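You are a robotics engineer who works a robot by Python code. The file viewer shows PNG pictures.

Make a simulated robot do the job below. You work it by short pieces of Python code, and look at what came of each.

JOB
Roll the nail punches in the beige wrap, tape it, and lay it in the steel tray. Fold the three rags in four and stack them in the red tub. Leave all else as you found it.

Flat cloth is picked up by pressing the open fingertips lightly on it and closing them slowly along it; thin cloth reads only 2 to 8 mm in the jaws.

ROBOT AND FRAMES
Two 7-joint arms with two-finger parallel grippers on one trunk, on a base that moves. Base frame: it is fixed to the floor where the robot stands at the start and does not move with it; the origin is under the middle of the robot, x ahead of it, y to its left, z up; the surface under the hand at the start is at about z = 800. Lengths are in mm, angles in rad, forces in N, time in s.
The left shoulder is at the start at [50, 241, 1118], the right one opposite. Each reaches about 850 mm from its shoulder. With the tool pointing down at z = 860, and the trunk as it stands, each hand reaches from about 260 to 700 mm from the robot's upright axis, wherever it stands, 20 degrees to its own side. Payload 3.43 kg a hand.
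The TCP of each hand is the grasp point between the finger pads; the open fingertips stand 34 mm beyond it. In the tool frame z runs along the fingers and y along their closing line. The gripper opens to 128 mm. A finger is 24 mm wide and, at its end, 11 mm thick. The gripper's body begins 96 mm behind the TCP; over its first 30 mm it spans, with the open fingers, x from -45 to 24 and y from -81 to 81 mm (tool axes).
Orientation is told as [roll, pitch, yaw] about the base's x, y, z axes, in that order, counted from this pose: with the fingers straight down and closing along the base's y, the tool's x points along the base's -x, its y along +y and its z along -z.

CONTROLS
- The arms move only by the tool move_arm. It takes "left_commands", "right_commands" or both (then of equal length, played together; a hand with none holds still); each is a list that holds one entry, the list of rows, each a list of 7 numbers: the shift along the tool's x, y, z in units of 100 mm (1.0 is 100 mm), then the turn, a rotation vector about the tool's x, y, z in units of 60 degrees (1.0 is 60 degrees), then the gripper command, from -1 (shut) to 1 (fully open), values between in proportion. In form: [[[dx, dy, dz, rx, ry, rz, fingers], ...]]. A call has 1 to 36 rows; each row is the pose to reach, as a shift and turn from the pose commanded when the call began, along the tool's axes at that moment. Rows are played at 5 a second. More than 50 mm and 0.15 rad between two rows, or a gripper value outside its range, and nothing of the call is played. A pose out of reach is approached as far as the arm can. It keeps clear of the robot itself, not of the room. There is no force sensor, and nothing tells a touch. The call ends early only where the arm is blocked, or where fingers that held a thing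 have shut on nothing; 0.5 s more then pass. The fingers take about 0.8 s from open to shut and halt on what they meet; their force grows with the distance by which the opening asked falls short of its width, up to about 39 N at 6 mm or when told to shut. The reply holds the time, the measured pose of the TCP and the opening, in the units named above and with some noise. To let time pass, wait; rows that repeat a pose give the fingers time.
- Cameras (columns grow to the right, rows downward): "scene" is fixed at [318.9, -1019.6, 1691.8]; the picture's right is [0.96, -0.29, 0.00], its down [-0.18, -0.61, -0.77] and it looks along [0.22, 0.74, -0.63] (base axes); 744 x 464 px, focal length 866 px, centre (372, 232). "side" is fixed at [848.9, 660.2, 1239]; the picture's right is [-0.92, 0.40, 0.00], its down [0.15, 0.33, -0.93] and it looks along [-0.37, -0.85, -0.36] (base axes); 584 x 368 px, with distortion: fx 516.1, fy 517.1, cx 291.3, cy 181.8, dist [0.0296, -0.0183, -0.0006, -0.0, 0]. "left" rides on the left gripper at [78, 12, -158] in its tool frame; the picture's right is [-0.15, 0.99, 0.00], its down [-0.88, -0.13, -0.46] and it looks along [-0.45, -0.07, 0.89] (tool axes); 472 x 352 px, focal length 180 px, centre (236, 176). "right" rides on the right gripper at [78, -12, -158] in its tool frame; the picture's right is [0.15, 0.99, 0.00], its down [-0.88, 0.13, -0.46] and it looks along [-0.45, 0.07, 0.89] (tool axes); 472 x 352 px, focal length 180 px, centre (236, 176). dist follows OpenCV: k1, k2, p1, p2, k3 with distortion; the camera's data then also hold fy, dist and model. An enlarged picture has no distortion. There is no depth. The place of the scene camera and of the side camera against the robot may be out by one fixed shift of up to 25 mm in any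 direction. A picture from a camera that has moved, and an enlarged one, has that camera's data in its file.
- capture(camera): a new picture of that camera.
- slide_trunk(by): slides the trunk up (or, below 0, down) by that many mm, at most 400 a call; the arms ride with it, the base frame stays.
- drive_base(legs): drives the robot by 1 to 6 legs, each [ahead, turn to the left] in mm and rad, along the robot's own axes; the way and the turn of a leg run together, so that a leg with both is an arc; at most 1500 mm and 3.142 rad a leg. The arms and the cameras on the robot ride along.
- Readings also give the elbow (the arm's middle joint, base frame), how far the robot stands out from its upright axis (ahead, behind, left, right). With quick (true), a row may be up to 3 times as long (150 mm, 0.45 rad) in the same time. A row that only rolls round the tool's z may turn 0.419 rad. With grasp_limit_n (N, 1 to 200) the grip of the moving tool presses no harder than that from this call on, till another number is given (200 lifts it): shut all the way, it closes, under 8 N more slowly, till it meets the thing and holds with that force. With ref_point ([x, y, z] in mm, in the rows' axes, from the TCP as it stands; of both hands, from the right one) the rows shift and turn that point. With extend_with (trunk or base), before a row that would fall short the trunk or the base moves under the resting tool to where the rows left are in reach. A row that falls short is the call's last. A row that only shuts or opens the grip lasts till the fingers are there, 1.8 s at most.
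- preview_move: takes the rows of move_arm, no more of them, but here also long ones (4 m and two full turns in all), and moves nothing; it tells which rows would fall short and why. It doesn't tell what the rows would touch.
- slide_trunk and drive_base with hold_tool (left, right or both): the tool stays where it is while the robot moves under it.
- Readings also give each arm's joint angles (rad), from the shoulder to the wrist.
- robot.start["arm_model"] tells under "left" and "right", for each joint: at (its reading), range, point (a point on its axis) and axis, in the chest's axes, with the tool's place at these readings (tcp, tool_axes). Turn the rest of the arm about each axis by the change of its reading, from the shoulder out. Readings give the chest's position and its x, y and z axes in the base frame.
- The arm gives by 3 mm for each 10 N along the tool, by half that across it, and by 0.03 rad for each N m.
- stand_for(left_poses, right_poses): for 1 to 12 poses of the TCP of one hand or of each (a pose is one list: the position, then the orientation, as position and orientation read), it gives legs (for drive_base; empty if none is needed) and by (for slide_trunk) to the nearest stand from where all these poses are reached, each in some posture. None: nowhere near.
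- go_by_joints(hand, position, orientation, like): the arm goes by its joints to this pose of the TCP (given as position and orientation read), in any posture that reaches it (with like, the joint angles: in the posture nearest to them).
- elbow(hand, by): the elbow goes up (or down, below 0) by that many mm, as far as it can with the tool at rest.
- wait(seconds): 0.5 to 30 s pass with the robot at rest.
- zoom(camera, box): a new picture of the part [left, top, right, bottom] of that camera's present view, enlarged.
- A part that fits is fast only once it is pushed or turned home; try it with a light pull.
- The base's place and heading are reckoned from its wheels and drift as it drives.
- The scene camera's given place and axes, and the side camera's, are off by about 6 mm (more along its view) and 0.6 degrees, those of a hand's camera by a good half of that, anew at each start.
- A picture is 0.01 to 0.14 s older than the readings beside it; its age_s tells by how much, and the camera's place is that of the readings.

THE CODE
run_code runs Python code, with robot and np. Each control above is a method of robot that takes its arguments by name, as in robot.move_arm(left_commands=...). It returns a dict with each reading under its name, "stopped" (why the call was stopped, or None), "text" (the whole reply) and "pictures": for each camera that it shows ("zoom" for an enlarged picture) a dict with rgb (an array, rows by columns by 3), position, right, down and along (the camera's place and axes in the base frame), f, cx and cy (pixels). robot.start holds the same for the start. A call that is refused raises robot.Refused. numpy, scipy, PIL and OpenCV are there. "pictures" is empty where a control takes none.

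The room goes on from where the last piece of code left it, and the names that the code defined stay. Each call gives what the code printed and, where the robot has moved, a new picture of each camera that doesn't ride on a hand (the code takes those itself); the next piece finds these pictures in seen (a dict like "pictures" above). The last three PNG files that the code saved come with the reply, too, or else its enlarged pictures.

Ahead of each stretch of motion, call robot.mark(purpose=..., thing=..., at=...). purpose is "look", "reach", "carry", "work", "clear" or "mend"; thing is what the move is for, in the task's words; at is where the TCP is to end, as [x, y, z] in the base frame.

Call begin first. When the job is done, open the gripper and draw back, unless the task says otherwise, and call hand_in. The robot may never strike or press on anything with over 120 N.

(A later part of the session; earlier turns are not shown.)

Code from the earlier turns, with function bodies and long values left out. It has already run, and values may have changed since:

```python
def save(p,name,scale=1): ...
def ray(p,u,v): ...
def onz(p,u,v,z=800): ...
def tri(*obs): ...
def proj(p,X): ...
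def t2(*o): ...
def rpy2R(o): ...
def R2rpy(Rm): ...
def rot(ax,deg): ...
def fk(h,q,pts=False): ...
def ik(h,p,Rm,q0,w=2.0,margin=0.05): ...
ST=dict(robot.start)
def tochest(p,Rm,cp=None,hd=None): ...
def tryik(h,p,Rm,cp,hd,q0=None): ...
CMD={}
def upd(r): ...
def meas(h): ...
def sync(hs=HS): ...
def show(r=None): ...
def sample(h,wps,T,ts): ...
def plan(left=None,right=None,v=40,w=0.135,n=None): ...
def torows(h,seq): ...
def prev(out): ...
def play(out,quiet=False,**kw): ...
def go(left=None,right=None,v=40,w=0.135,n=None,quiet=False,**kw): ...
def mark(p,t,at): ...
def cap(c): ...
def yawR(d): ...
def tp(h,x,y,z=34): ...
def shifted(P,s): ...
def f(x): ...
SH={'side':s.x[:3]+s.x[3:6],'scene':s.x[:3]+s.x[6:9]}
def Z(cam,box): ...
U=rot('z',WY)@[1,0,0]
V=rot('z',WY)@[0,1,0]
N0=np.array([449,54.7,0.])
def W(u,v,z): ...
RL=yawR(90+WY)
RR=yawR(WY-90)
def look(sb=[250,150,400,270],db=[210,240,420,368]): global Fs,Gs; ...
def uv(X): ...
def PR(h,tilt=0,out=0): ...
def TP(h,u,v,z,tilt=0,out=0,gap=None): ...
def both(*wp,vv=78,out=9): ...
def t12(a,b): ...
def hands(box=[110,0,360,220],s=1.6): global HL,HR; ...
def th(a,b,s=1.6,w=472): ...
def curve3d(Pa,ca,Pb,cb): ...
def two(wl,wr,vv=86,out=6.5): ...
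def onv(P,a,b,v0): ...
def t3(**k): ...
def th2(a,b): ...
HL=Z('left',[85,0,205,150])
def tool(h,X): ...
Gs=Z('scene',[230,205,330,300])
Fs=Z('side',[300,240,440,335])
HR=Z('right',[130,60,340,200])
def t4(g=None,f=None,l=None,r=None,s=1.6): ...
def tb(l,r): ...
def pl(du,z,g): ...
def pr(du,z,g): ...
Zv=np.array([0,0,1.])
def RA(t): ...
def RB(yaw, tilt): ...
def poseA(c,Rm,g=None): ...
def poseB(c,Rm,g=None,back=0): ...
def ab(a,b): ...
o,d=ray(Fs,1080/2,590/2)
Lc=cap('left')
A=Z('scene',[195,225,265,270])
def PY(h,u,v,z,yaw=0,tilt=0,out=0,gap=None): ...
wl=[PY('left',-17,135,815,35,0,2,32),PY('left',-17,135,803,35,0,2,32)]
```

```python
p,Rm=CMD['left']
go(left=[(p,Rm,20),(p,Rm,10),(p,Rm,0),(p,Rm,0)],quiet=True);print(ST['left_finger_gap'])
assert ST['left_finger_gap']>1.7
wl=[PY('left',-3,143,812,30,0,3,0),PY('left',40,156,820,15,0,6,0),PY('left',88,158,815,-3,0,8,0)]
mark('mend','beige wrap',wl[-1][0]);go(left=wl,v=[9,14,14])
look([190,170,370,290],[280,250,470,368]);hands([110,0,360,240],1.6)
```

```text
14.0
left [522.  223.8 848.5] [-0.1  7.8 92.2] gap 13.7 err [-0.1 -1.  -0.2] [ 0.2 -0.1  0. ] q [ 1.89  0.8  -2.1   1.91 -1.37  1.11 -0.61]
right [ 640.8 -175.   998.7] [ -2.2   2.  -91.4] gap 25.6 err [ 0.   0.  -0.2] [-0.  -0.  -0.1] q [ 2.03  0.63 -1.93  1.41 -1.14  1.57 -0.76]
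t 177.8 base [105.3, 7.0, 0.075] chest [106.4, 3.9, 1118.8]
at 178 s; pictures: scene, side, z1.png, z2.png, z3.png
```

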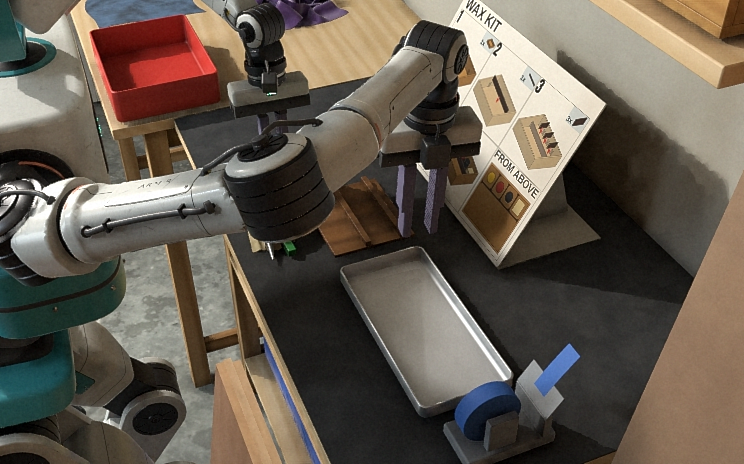

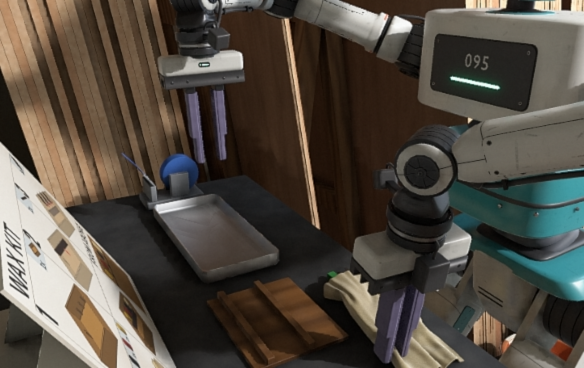

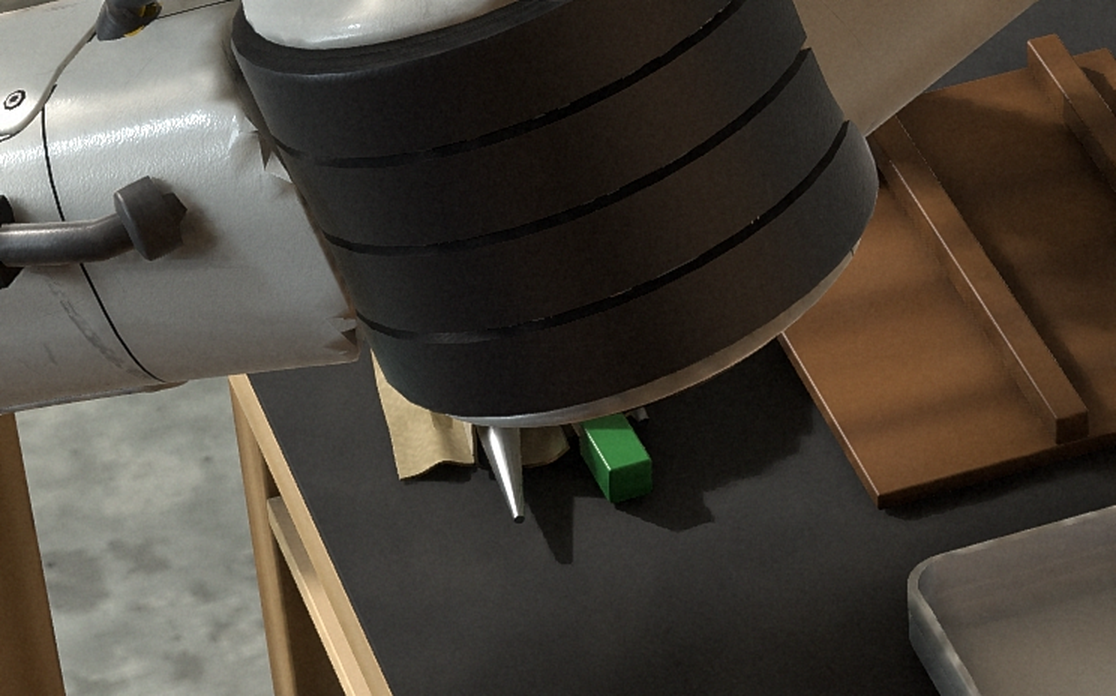

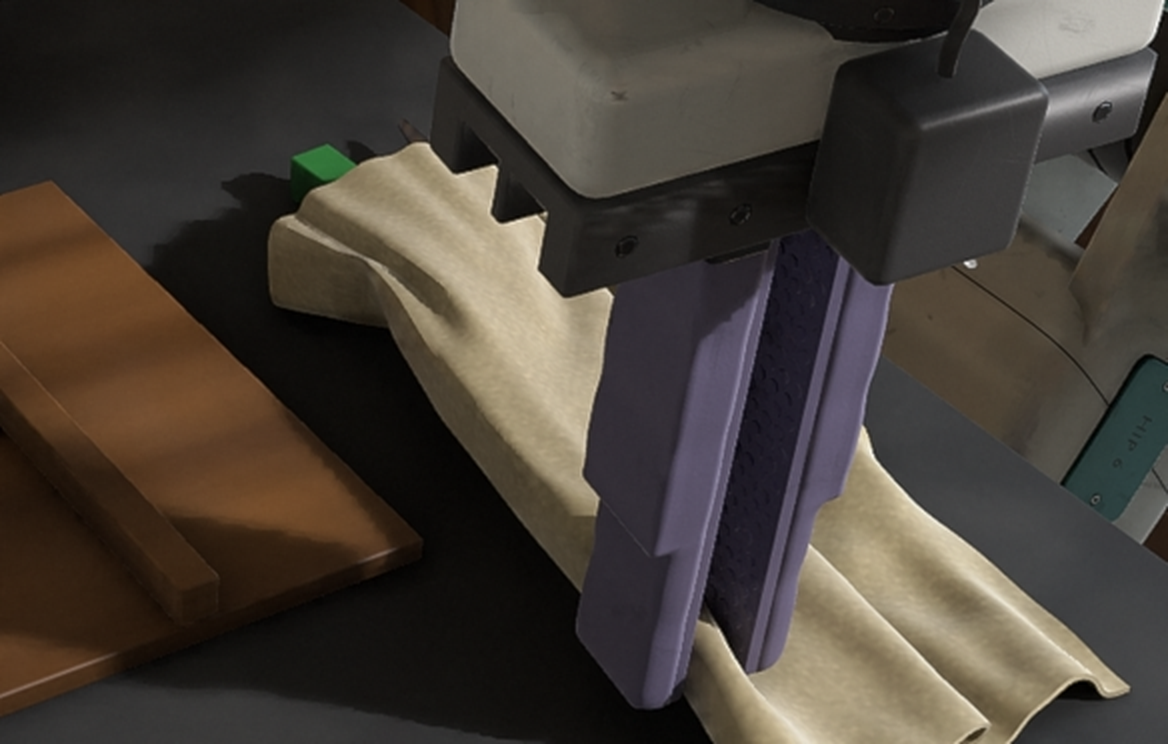

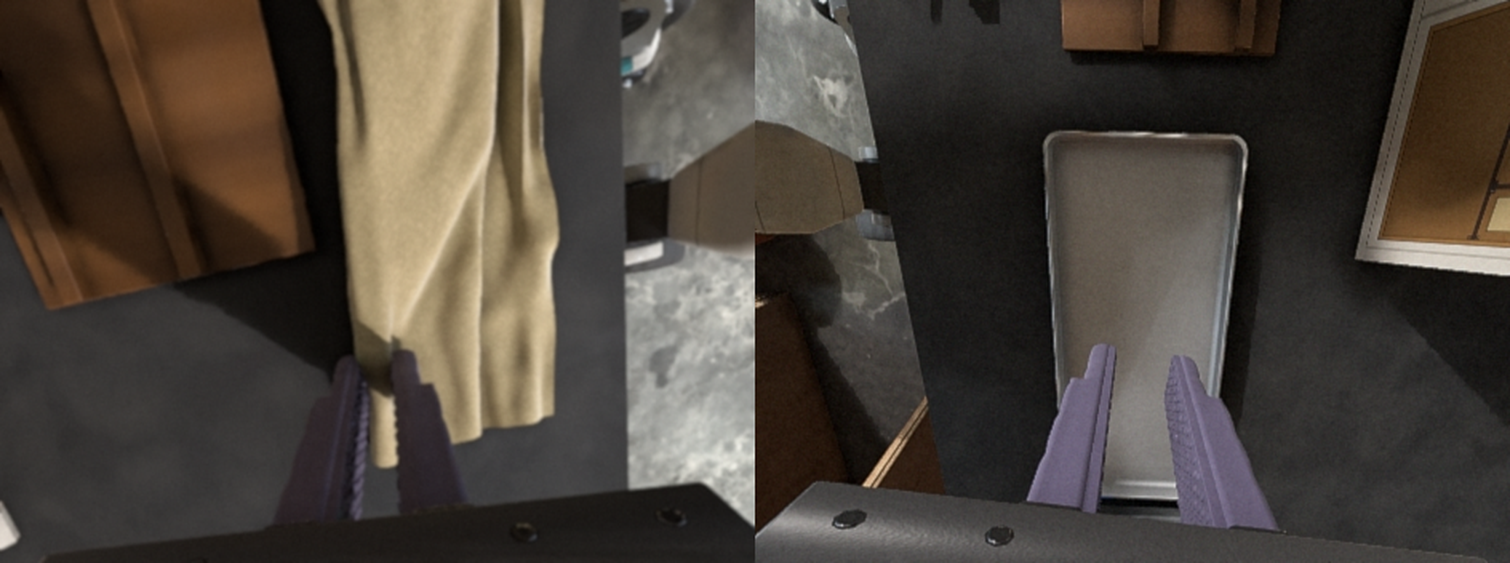

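```python
print([uv(onz(HL,x/1.6,y/1.6,801)) for x,y in [(553,414),(553,330),(552,270),(545,160),(541,50)]])
wl=[PY('left',88,158,804.5,-3,0,8,0),PY('left',88,158,805,-3,0,8,34),PY('left',82,160,835,-2,0,8,32),PY('left',25,168,838,0,0,8,26)]
mark('mend','beige wrap',wl[-1][0]);go(left=wl,v=[6,10,14,20],n=[2,3,2,2])
hands([110,0,360,240],1.6)
print('board corner L cam',uv(onz(HL,0,0,805.5)))
```

```text
[array([  1. , 198.9, 801. ]), array([ -1.7, 154. , 801. ]), array([ -3. , 125.2, 801. ]), array([ -2.9,  78.1, 801. ]), array([ -3.9,  37.9, 801. ])]
left [457.9 229.  871.6] [-0.1  8.  95.1] gap 27.7 err [-0.3  0.  -0.1] [-0.  -0.1 -0.1] q [ 2.    0.96 -2.12  2.18 -1.41  1.15 -0.43]
right [ 641. -175.  999.] [ -2.2   2.  -91.5] gap 25.6 err [0.2 0.  0.1] [-0.  -0.  -0.2] q [ 2.04  0.63 -1.93  1.4  -1.14  1.57 -0.76]
t 181.2 base [105.3, 7.0, 0.075] chest [106.5, 3.9, 1118.1]
board corner L cam [168.1 -16.9 805.5]
at 181 s; pictures: scene, side, z3.png
```

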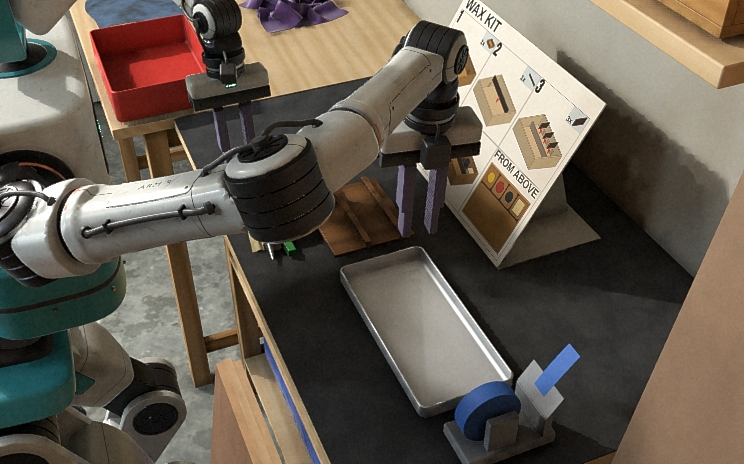

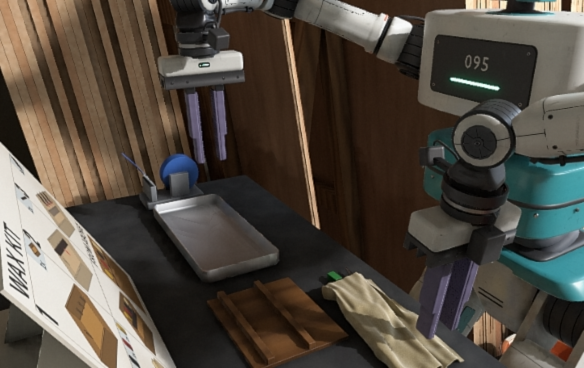

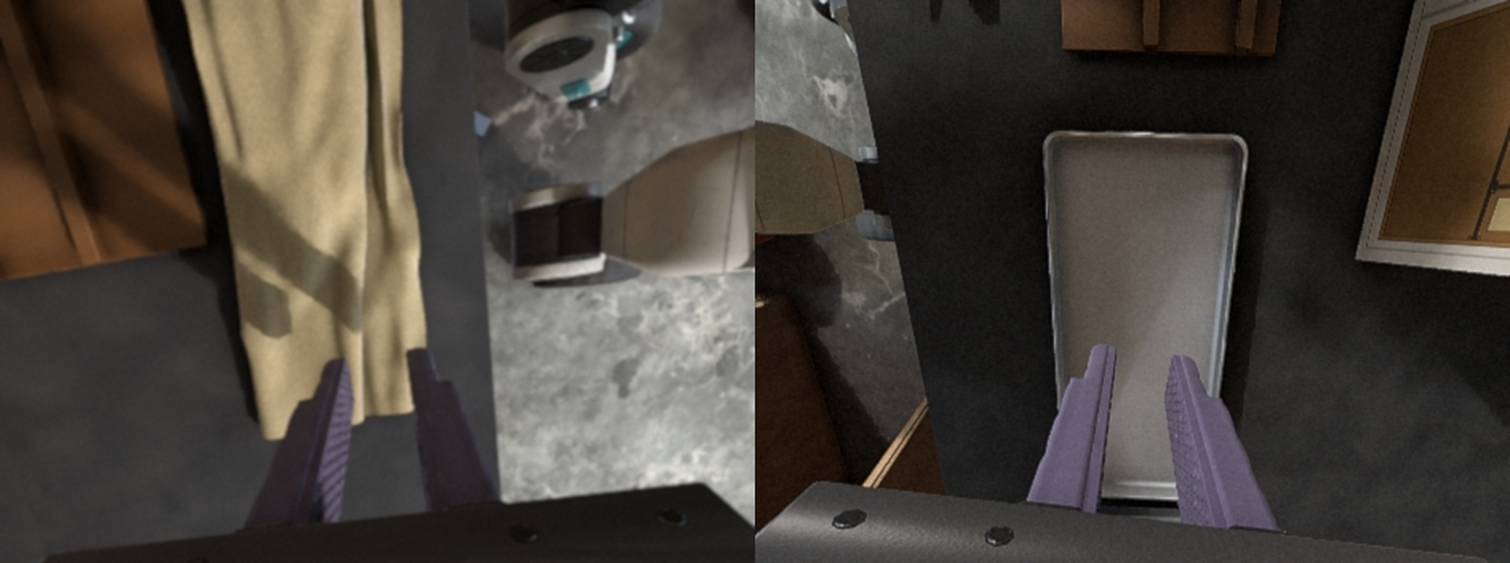

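```python
REF=dict(bL=onz(HL,206/1.6,246/1.6,805.5),bR=onz(HR,1064/1.6-472,49/1.6,805.5),bR2=onz(HR,1274/1.6-472,53/1.6,805.5))
print({k:uv(x) for k,x in REF.items()})
mark('mend','beige wrap',CMD['left'][0])
r=robot.drive_base(legs=[[0,0.26]],hold_tool='left');upd(r);sync();show(r);print(r['text'][-500:])
hands([110,0,360,240],1.6)
```

```text
{'bL': array([105.3,  95. , 805.5]), 'bR': array([110.9, -74.2, 805.5]), 'bR2': array([250. , -72.9, 805.5])}
left [456.6 232.2 871.7] [ 0.   8.1 95.8] gap 27.7 err [0. 0. 0.] [0. 0. 0.] q [ 1.89  0.58 -2.    1.92 -1.31  1.13 -0.59]
right [669.5 -26.9 998.5] [ -2.3   2.  -75.8] gap 25.6 err [0. 0. 0.] [0. 0. 0.] q [ 2.03  0.63 -1.92  1.4  -1.15  1.57 -0.77]
t 184.1 base [107.5, 5.1, 0.345] chest [106.5, 3.8, 1118.0]
.586]
left_elbow: [263.0, 480.0, 1196.0]
right_position: [669.5, -26.9, 998.5]
right_orientation: [-0.04, 0.035, -1.323]
right_finger_gap: 25.6
right_joint angles: [2.026, 0.63, -1.918, 1.401, -1.15, 1.573, -0.768]
right_elbow: [515.0, -283.0, 1227.0]
trunk travel left (down, up): [-289.0, 112.0]
robot x, y, heading: [107.5, 5.1, 0.345]
stands out: [590.0, 280.0, 460.0, 480.0]
chest position: [106.5, 3.8, 1118.0]
chest axes: [[0.9413, 0.3376, 0.0], [-0.3376, 0.9413, 0.0001], [0.0, -0.0001, 1.0]]
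at 184 s; pictures: scene, side, z3.png
```

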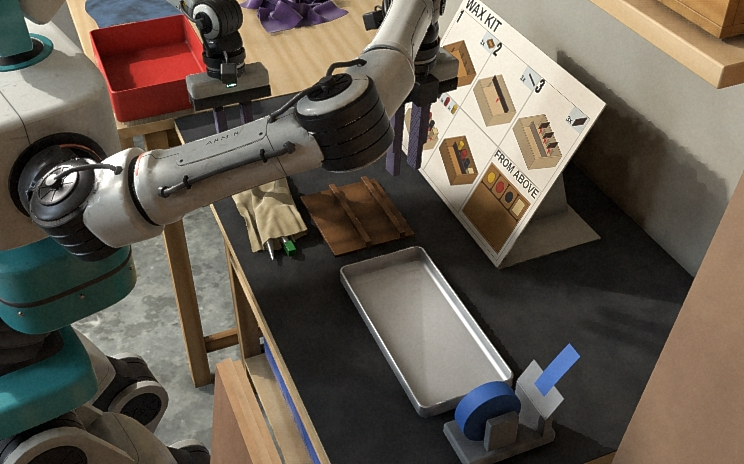

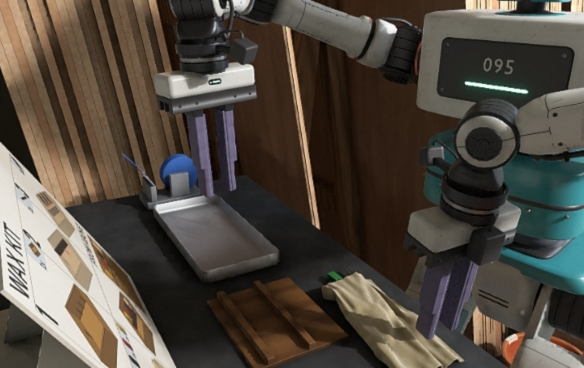

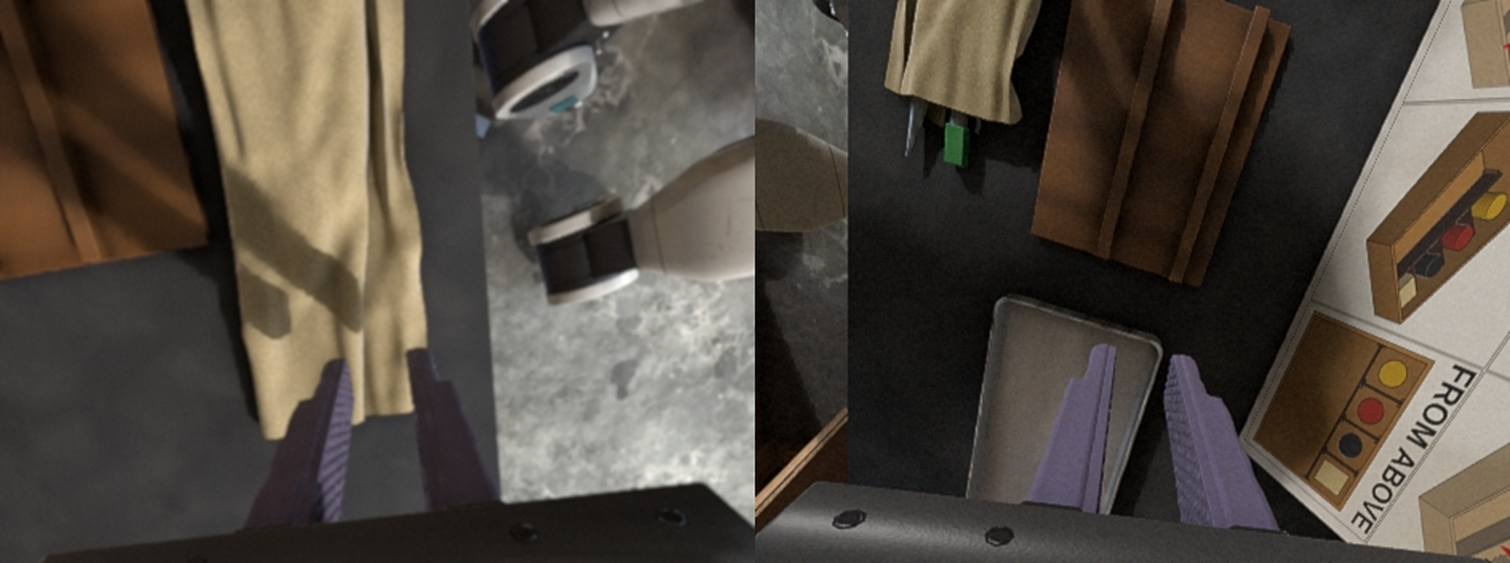

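```python
NEW=dict(bL=onz(HL,207/1.6,245.5/1.6,805.5),bR=onz(HR,1032/1.6-472,233/1.6,805.5),bR2=onz(HR,1200/1.6-472,287/1.6,805.5))
for k in REF: print(k,(NEW[k]-REF[k]).round(1),REF[k].round())
print(SH)
```

```text
bL [-1.3  3.7  0. ] [545. 159. 806.]
bR [-0.5  4.7  0. ] [566.  -9. 806.]
bR2 [-0.6  5.3  0. ] [705.   5. 806.]
{'side': array([ 2.32381944, -3.27391019, 13.16122168]), 'scene': array([ 0.55117114, -7.7949957 , 15.37324162])}
at 184 s; pictures: none, as the robot has not moved
```

```python
N00,U0,V0,RL0,RR0=N0.copy(),U.copy(),V.copy(),RL.copy(),RR.copy()
def setdrift(ang,t,c=np.array([106.,4,0])):
    global DR,DT,N0,U,V,RL,RR
    DR=rot(Zv,np.degrees(ang));DT=c-DR@c+np.array(t,float)
    N0=DR@N00+DT;U=DR@U0;V=DR@V0;RL=DR@RL0;RR=DR@RR0
def fixP(P,cam):
    if cam not in SH: return P
    P=dict(shifted(P,SH[cam]));P['position']=DR@np.array(P['position'])+DT
    for k in ('right','down','along'): P[k]=DR@np.array(P[k])
    return P
def Z(cam,box): return fixP(robot.zoom(camera=cam,box=list(box))['pictures']['zoom'],cam)
setdrift(0.0093,[-0.3,0.1,0])
print({k:uv(x) for k,x in NEW.items()})
look([215,170,335,280],[300,260,470,368])
print('R corner',uv(onz(HR,885/1.6-472,88/1.6,801)))
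```

```text
{'bL': array([105.7,  94.6, 805.5]), 'bR': array([110.7, -73.8, 805.5]), 'bR2': array([249.6, -73.3, 805.5])}
R corner [ -8.1 -12.4 801. ]
at 184 s; pictures: z1.png, z2.png
```

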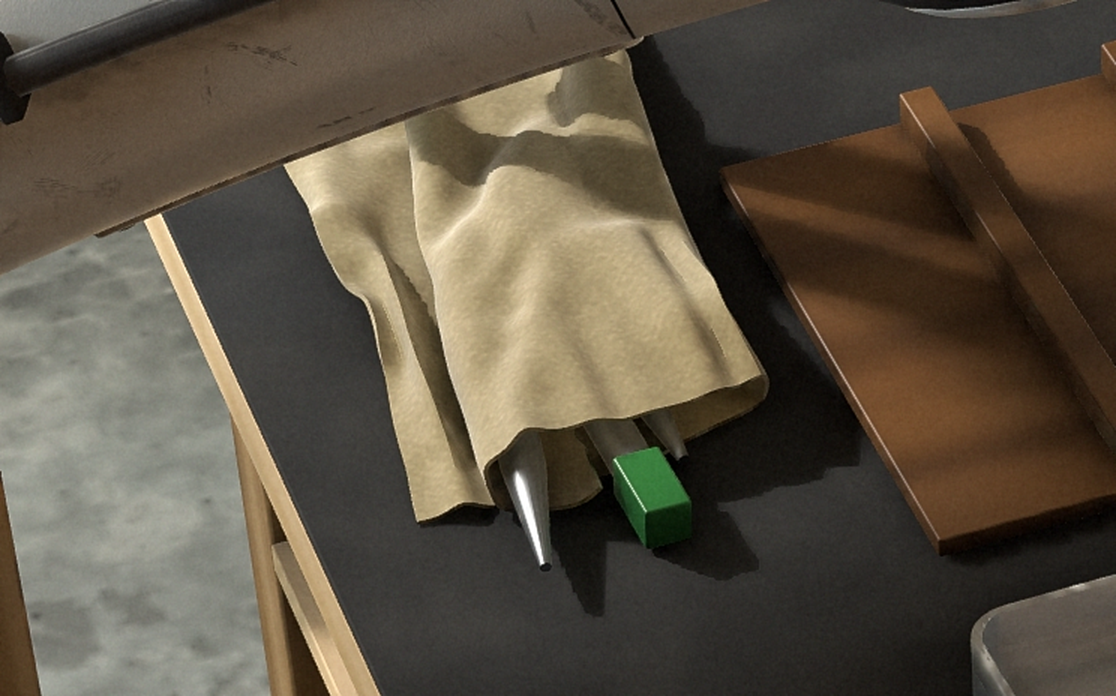

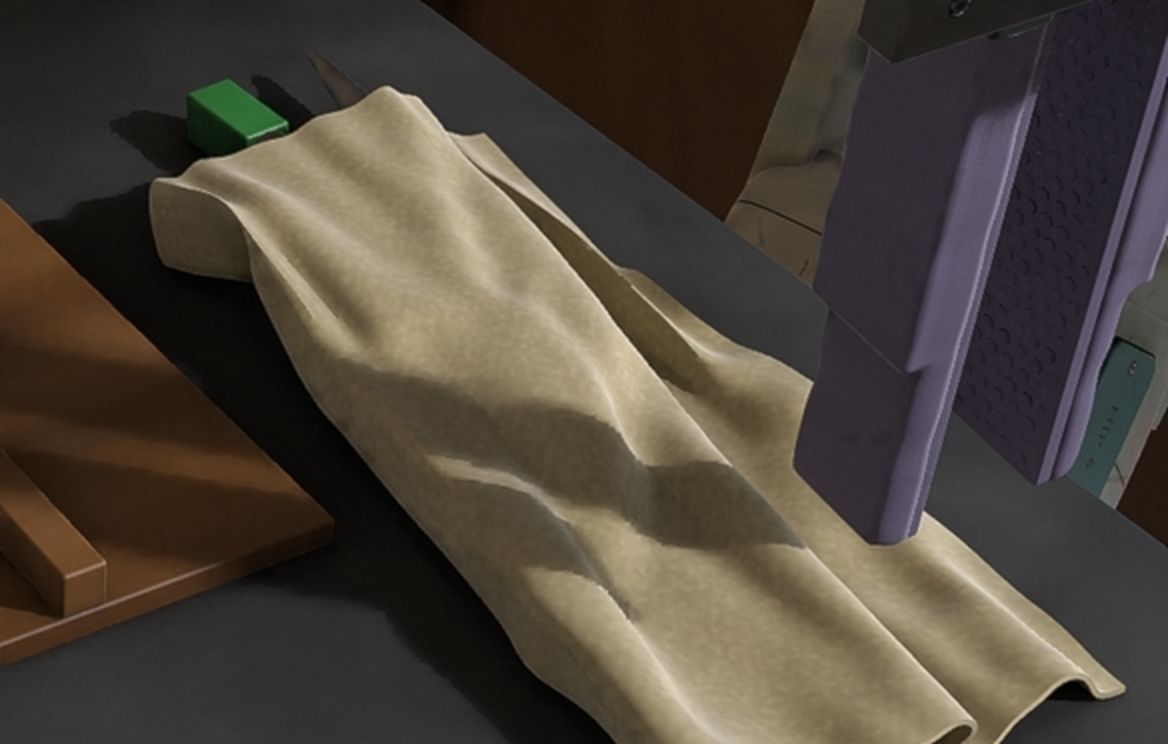

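```python
print('fold',[uv(onz(HL,x/1.6,y/1.6,807)) for x,y in [(363,420),(364,340)]],'edge',[uv(onz(HL,x/1.6,y/1.6,801)) for x,y in [(414,411),(426,335)]],t4(f=(1124,690),l=(414,411)))
wl=[TP('left',14,184,826,0,6,22),TP('left',13,185,801.3,0,5,22)]
wr=[TP('right',110,-40,905,0,6,26),TP('right',2,-2,850,0,10,26)]
out=plan(left=wl,right=wr,v=[28,24])
r=robot.preview_move(**{h+'_commands':[torows(h,s)] for h,s in out.items()});print(len(out['left']),r['text'][:900])
```

```text
fold [array([ 40.2, 200.4, 807. ]), array([ 32.4, 154.2, 807. ])] edge [array([  9.9, 201. , 801. ]), array([ -2. , 157.2, 801. ])] (array([  8.2, 202. , 802.9]), array([2.3, 2.3]))
11 every row is in reach
at 184 s; pictures: scene, side
```

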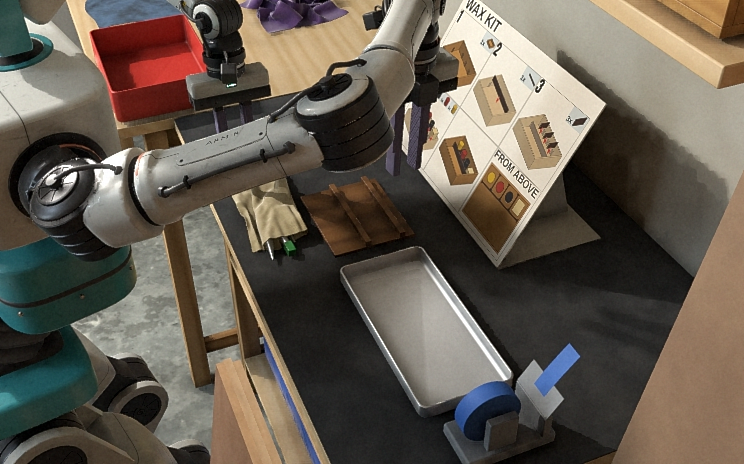

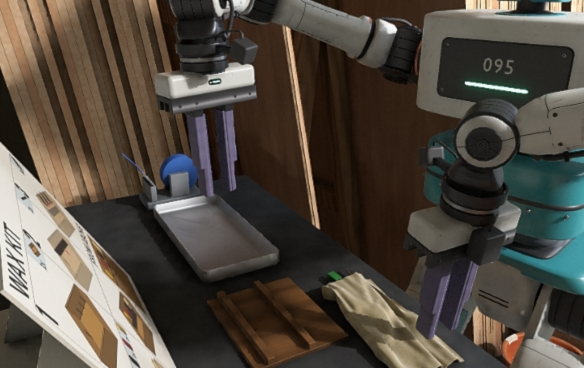

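```python
wl=[PY('left',18.5,184,826,-9,0,6,22),PY('left',18,186,801.2,-9,0,5,22)]
mark('mend','beige wrap',wl[-1][0]);go(left=wl,right=wr,v=[28,20],quiet=True)
go(left=[PY('left',18+d,186,801.2,-9,0,5,g) for d,g in [(2,17),(4,12),(8,0),(8,0)]],grasp_limit_n=25)
look([215,170,335,280],[300,260,470,368]);hands([110,0,360,240],1.6)
```

```text
left [456.2 247.7 837.3] [ 0.   4.7 86.8] gap 2.2 err [ 0.5 -0.9  2.2] [ 0.3 -0.   0.1] q [ 1.83  0.56 -2.04  1.89 -1.39  1.14 -0.73]
right [450.9  50.6 883.4] [  0.1   9.9 -84.2] gap 25.6 err [-0.1  0.3 -0.1] [-0.1 -0.1  0. ] q [ 1.97  0.57 -1.99  2.22 -1.45  1.05  0.23]
t 188.0 base [107.5, 5.2, 0.345] chest [106.2, 3.8, 1117.9]
at 188 s; pictures: scene, side, z1.png, z2.png, z3.png
```

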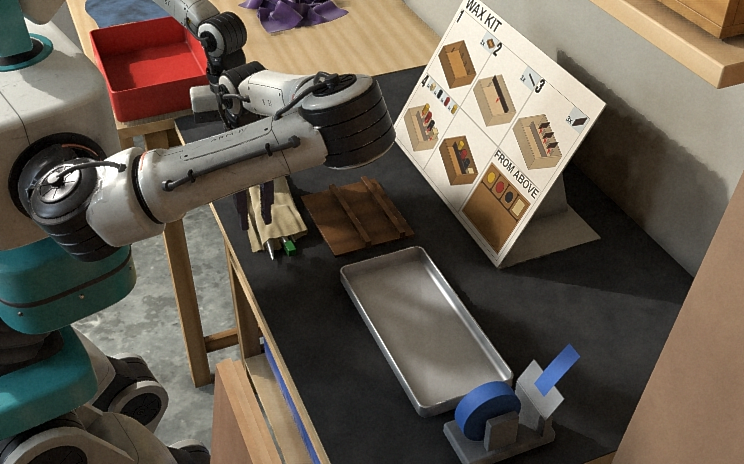

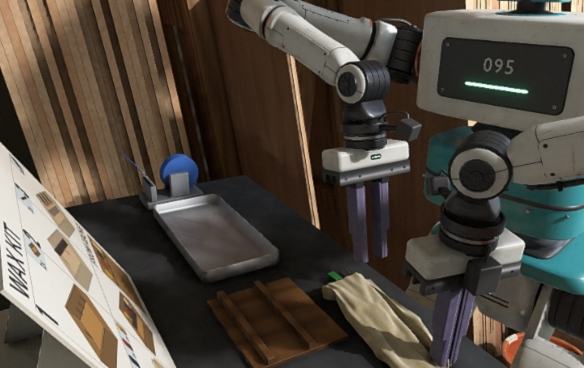

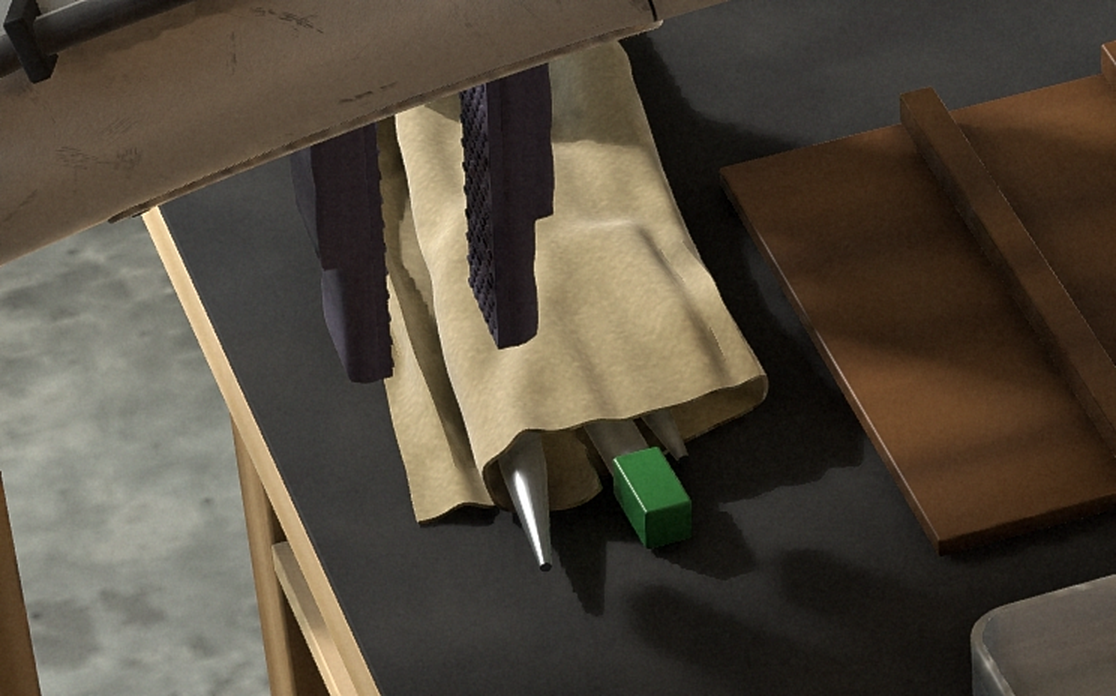

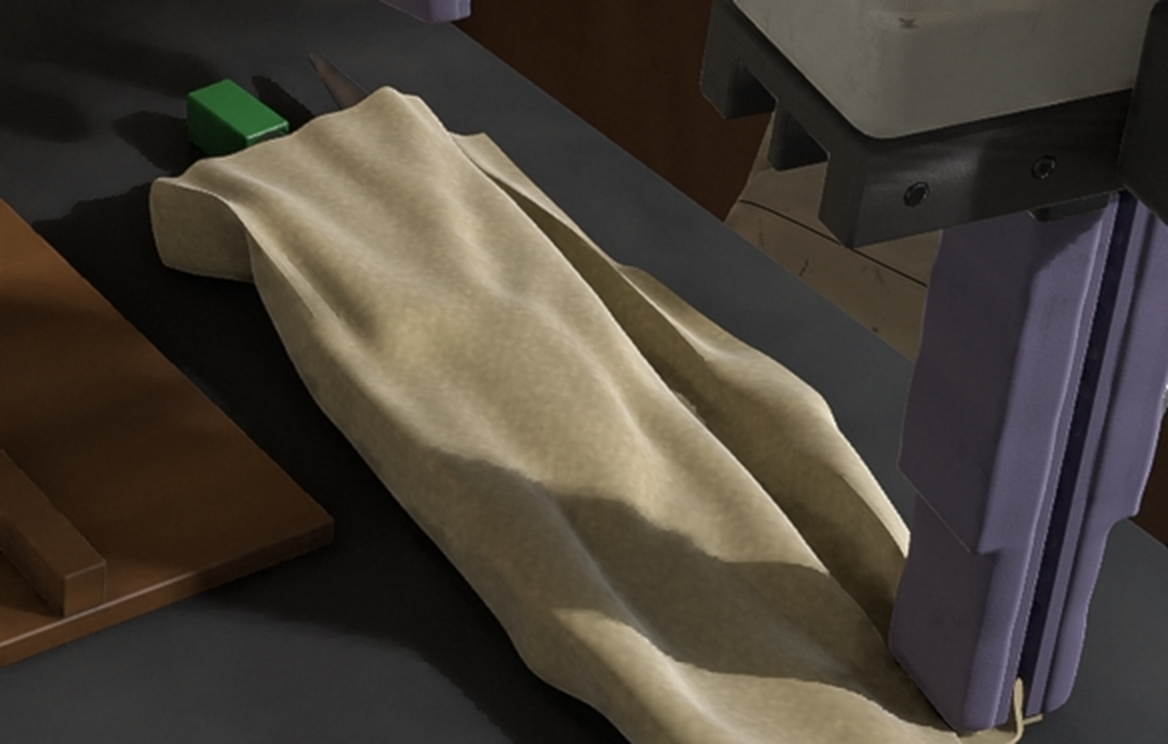

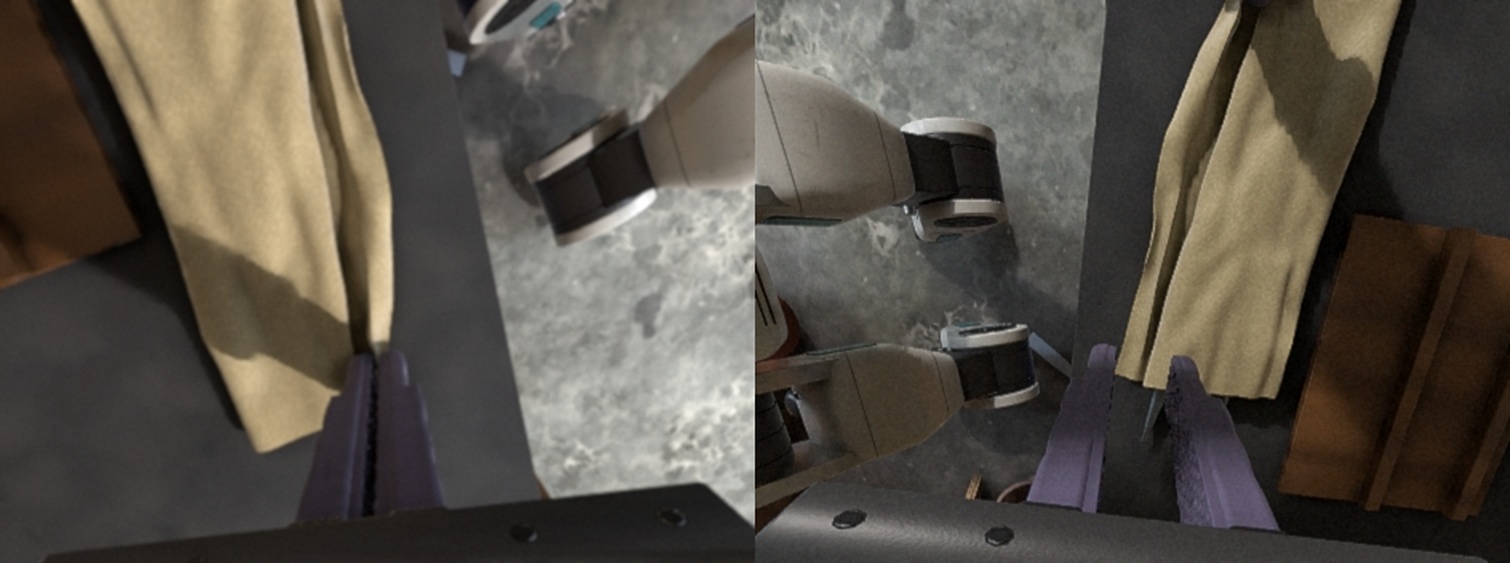

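```python
look([220,130,420,290],[170,200,450,368]);hands([60,0,410,260],1.6);show()
print(HL['rgb'].shape,Gs['rgb'].shape,Fs['rgb'].shape)
```

```text
left [456.2 247.7 837.3] [ 0.   4.7 86.8] gap 2.2 err [ 0.5 -0.9  2.2] [ 0.3 -0.   0.1] q [ 1.83  0.56 -2.04  1.89 -1.39  1.14 -0.73]
right [450.9  50.6 883.4] [  0.1   9.9 -84.2] gap 25.6 err [-0.1  0.3 -0.1] [-0.1 -0.1  0. ] q [ 1.97  0.57 -1.99  2.22 -1.45  1.05  0.23]
t 188.0 base [107.5, 5.2, 0.345] chest [106.2, 3.8, 1117.9]
(352, 472, 3) (464, 744, 3) (372, 584, 3)
at 188 s; pictures: z1.png, z2.png, z3.png
```

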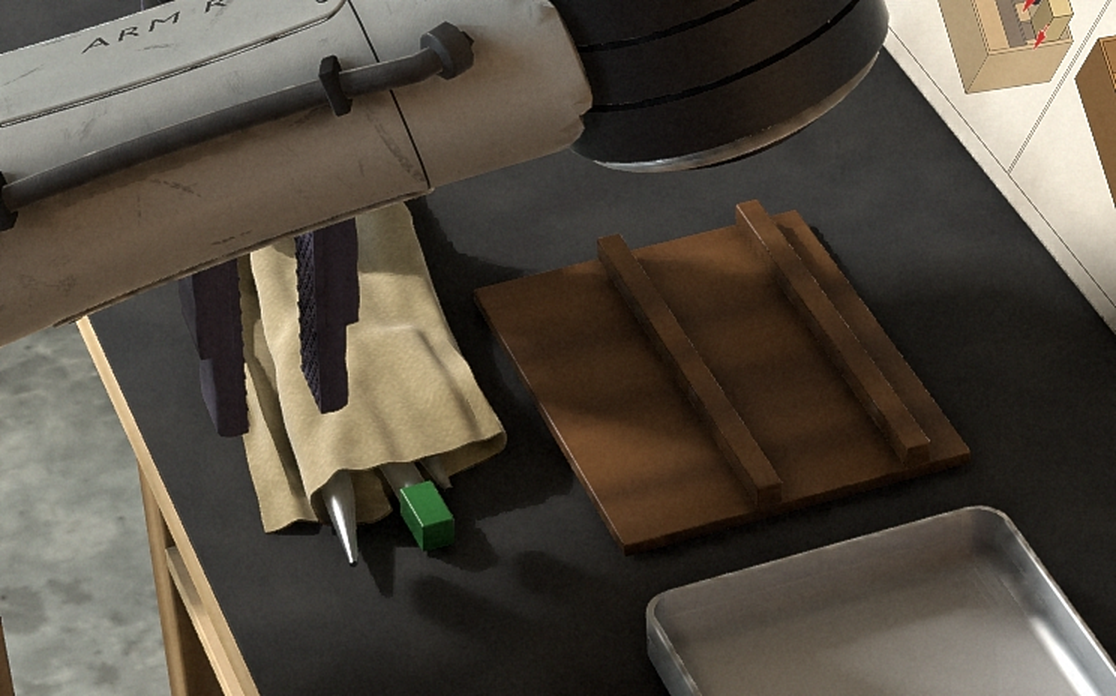

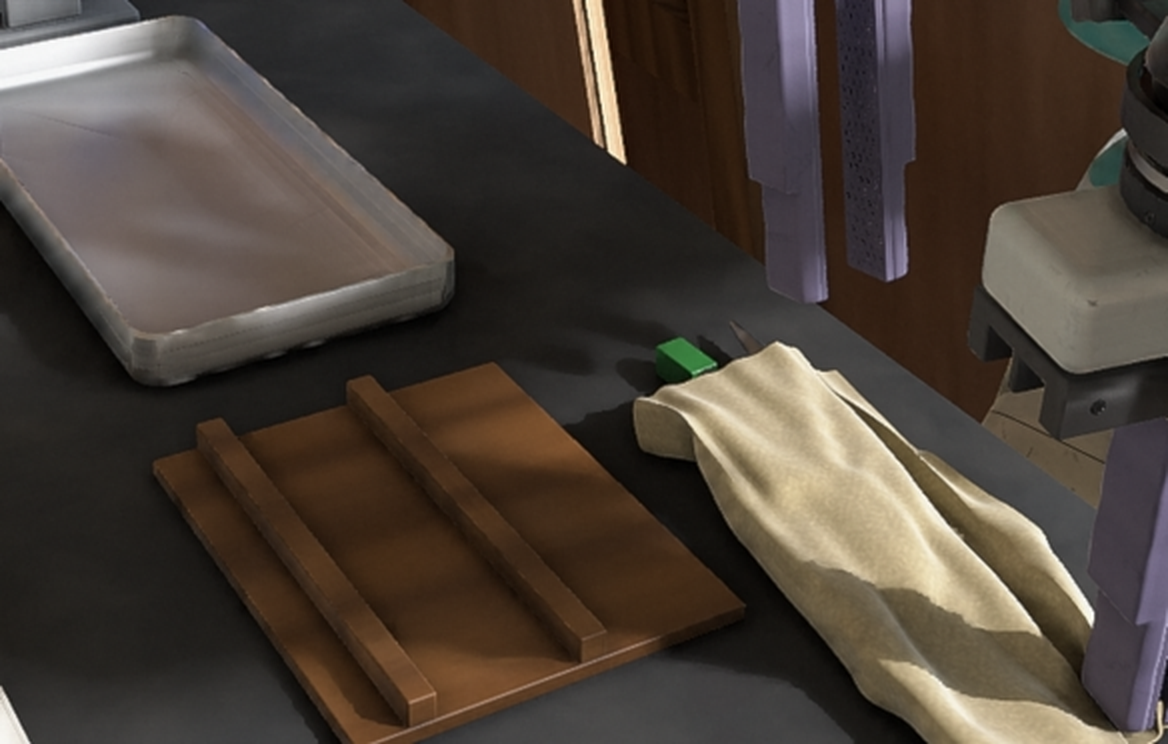

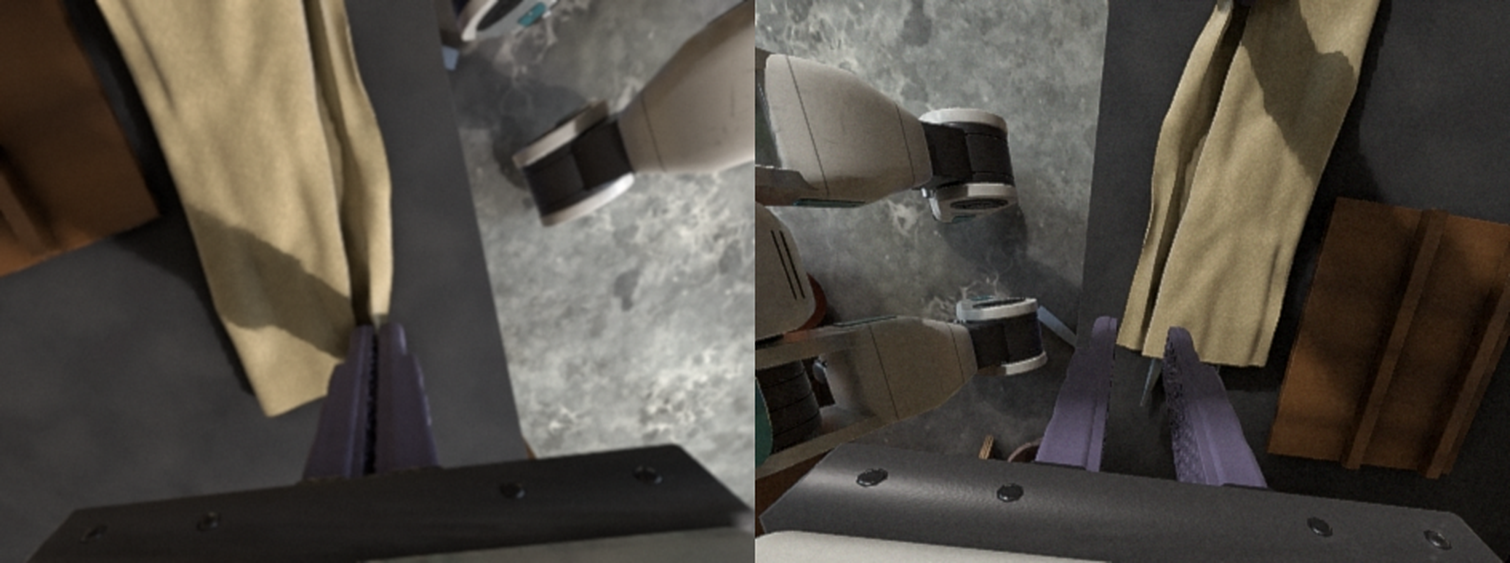

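```python
L=PY('left',16,186,848,-6,0,5,0)
mark('work','beige wrap',L[0])
go(left=[L],v=25,grasp_limit_n=25)
look([260,170,380,270],[290,260,450,368]);hands([110,0,360,220],1.6)
```

```text
left [445.7 247.4 881.5] [-0.1  4.9 89.5] gap 2.5 err [ 0.1 -0.2 -0.4] [ 0.1 -0.1 -0.2] q [ 1.93  0.6  -2.    1.96 -1.32  1.2  -0.68]
right [451.1  50.6 883.4] [  0.    9.9 -84.2] gap 25.6 err [ 0.1  0.3 -0.1] [-0.1 -0.   0. ] q [ 1.97  0.57 -1.99  2.22 -1.45  1.05  0.23]
t 188.9 base [107.5, 5.2, 0.345] chest [106.5, 3.9, 1118.0]
at 189 s; pictures: scene, side, z1.png, z2.png, z3.png
```

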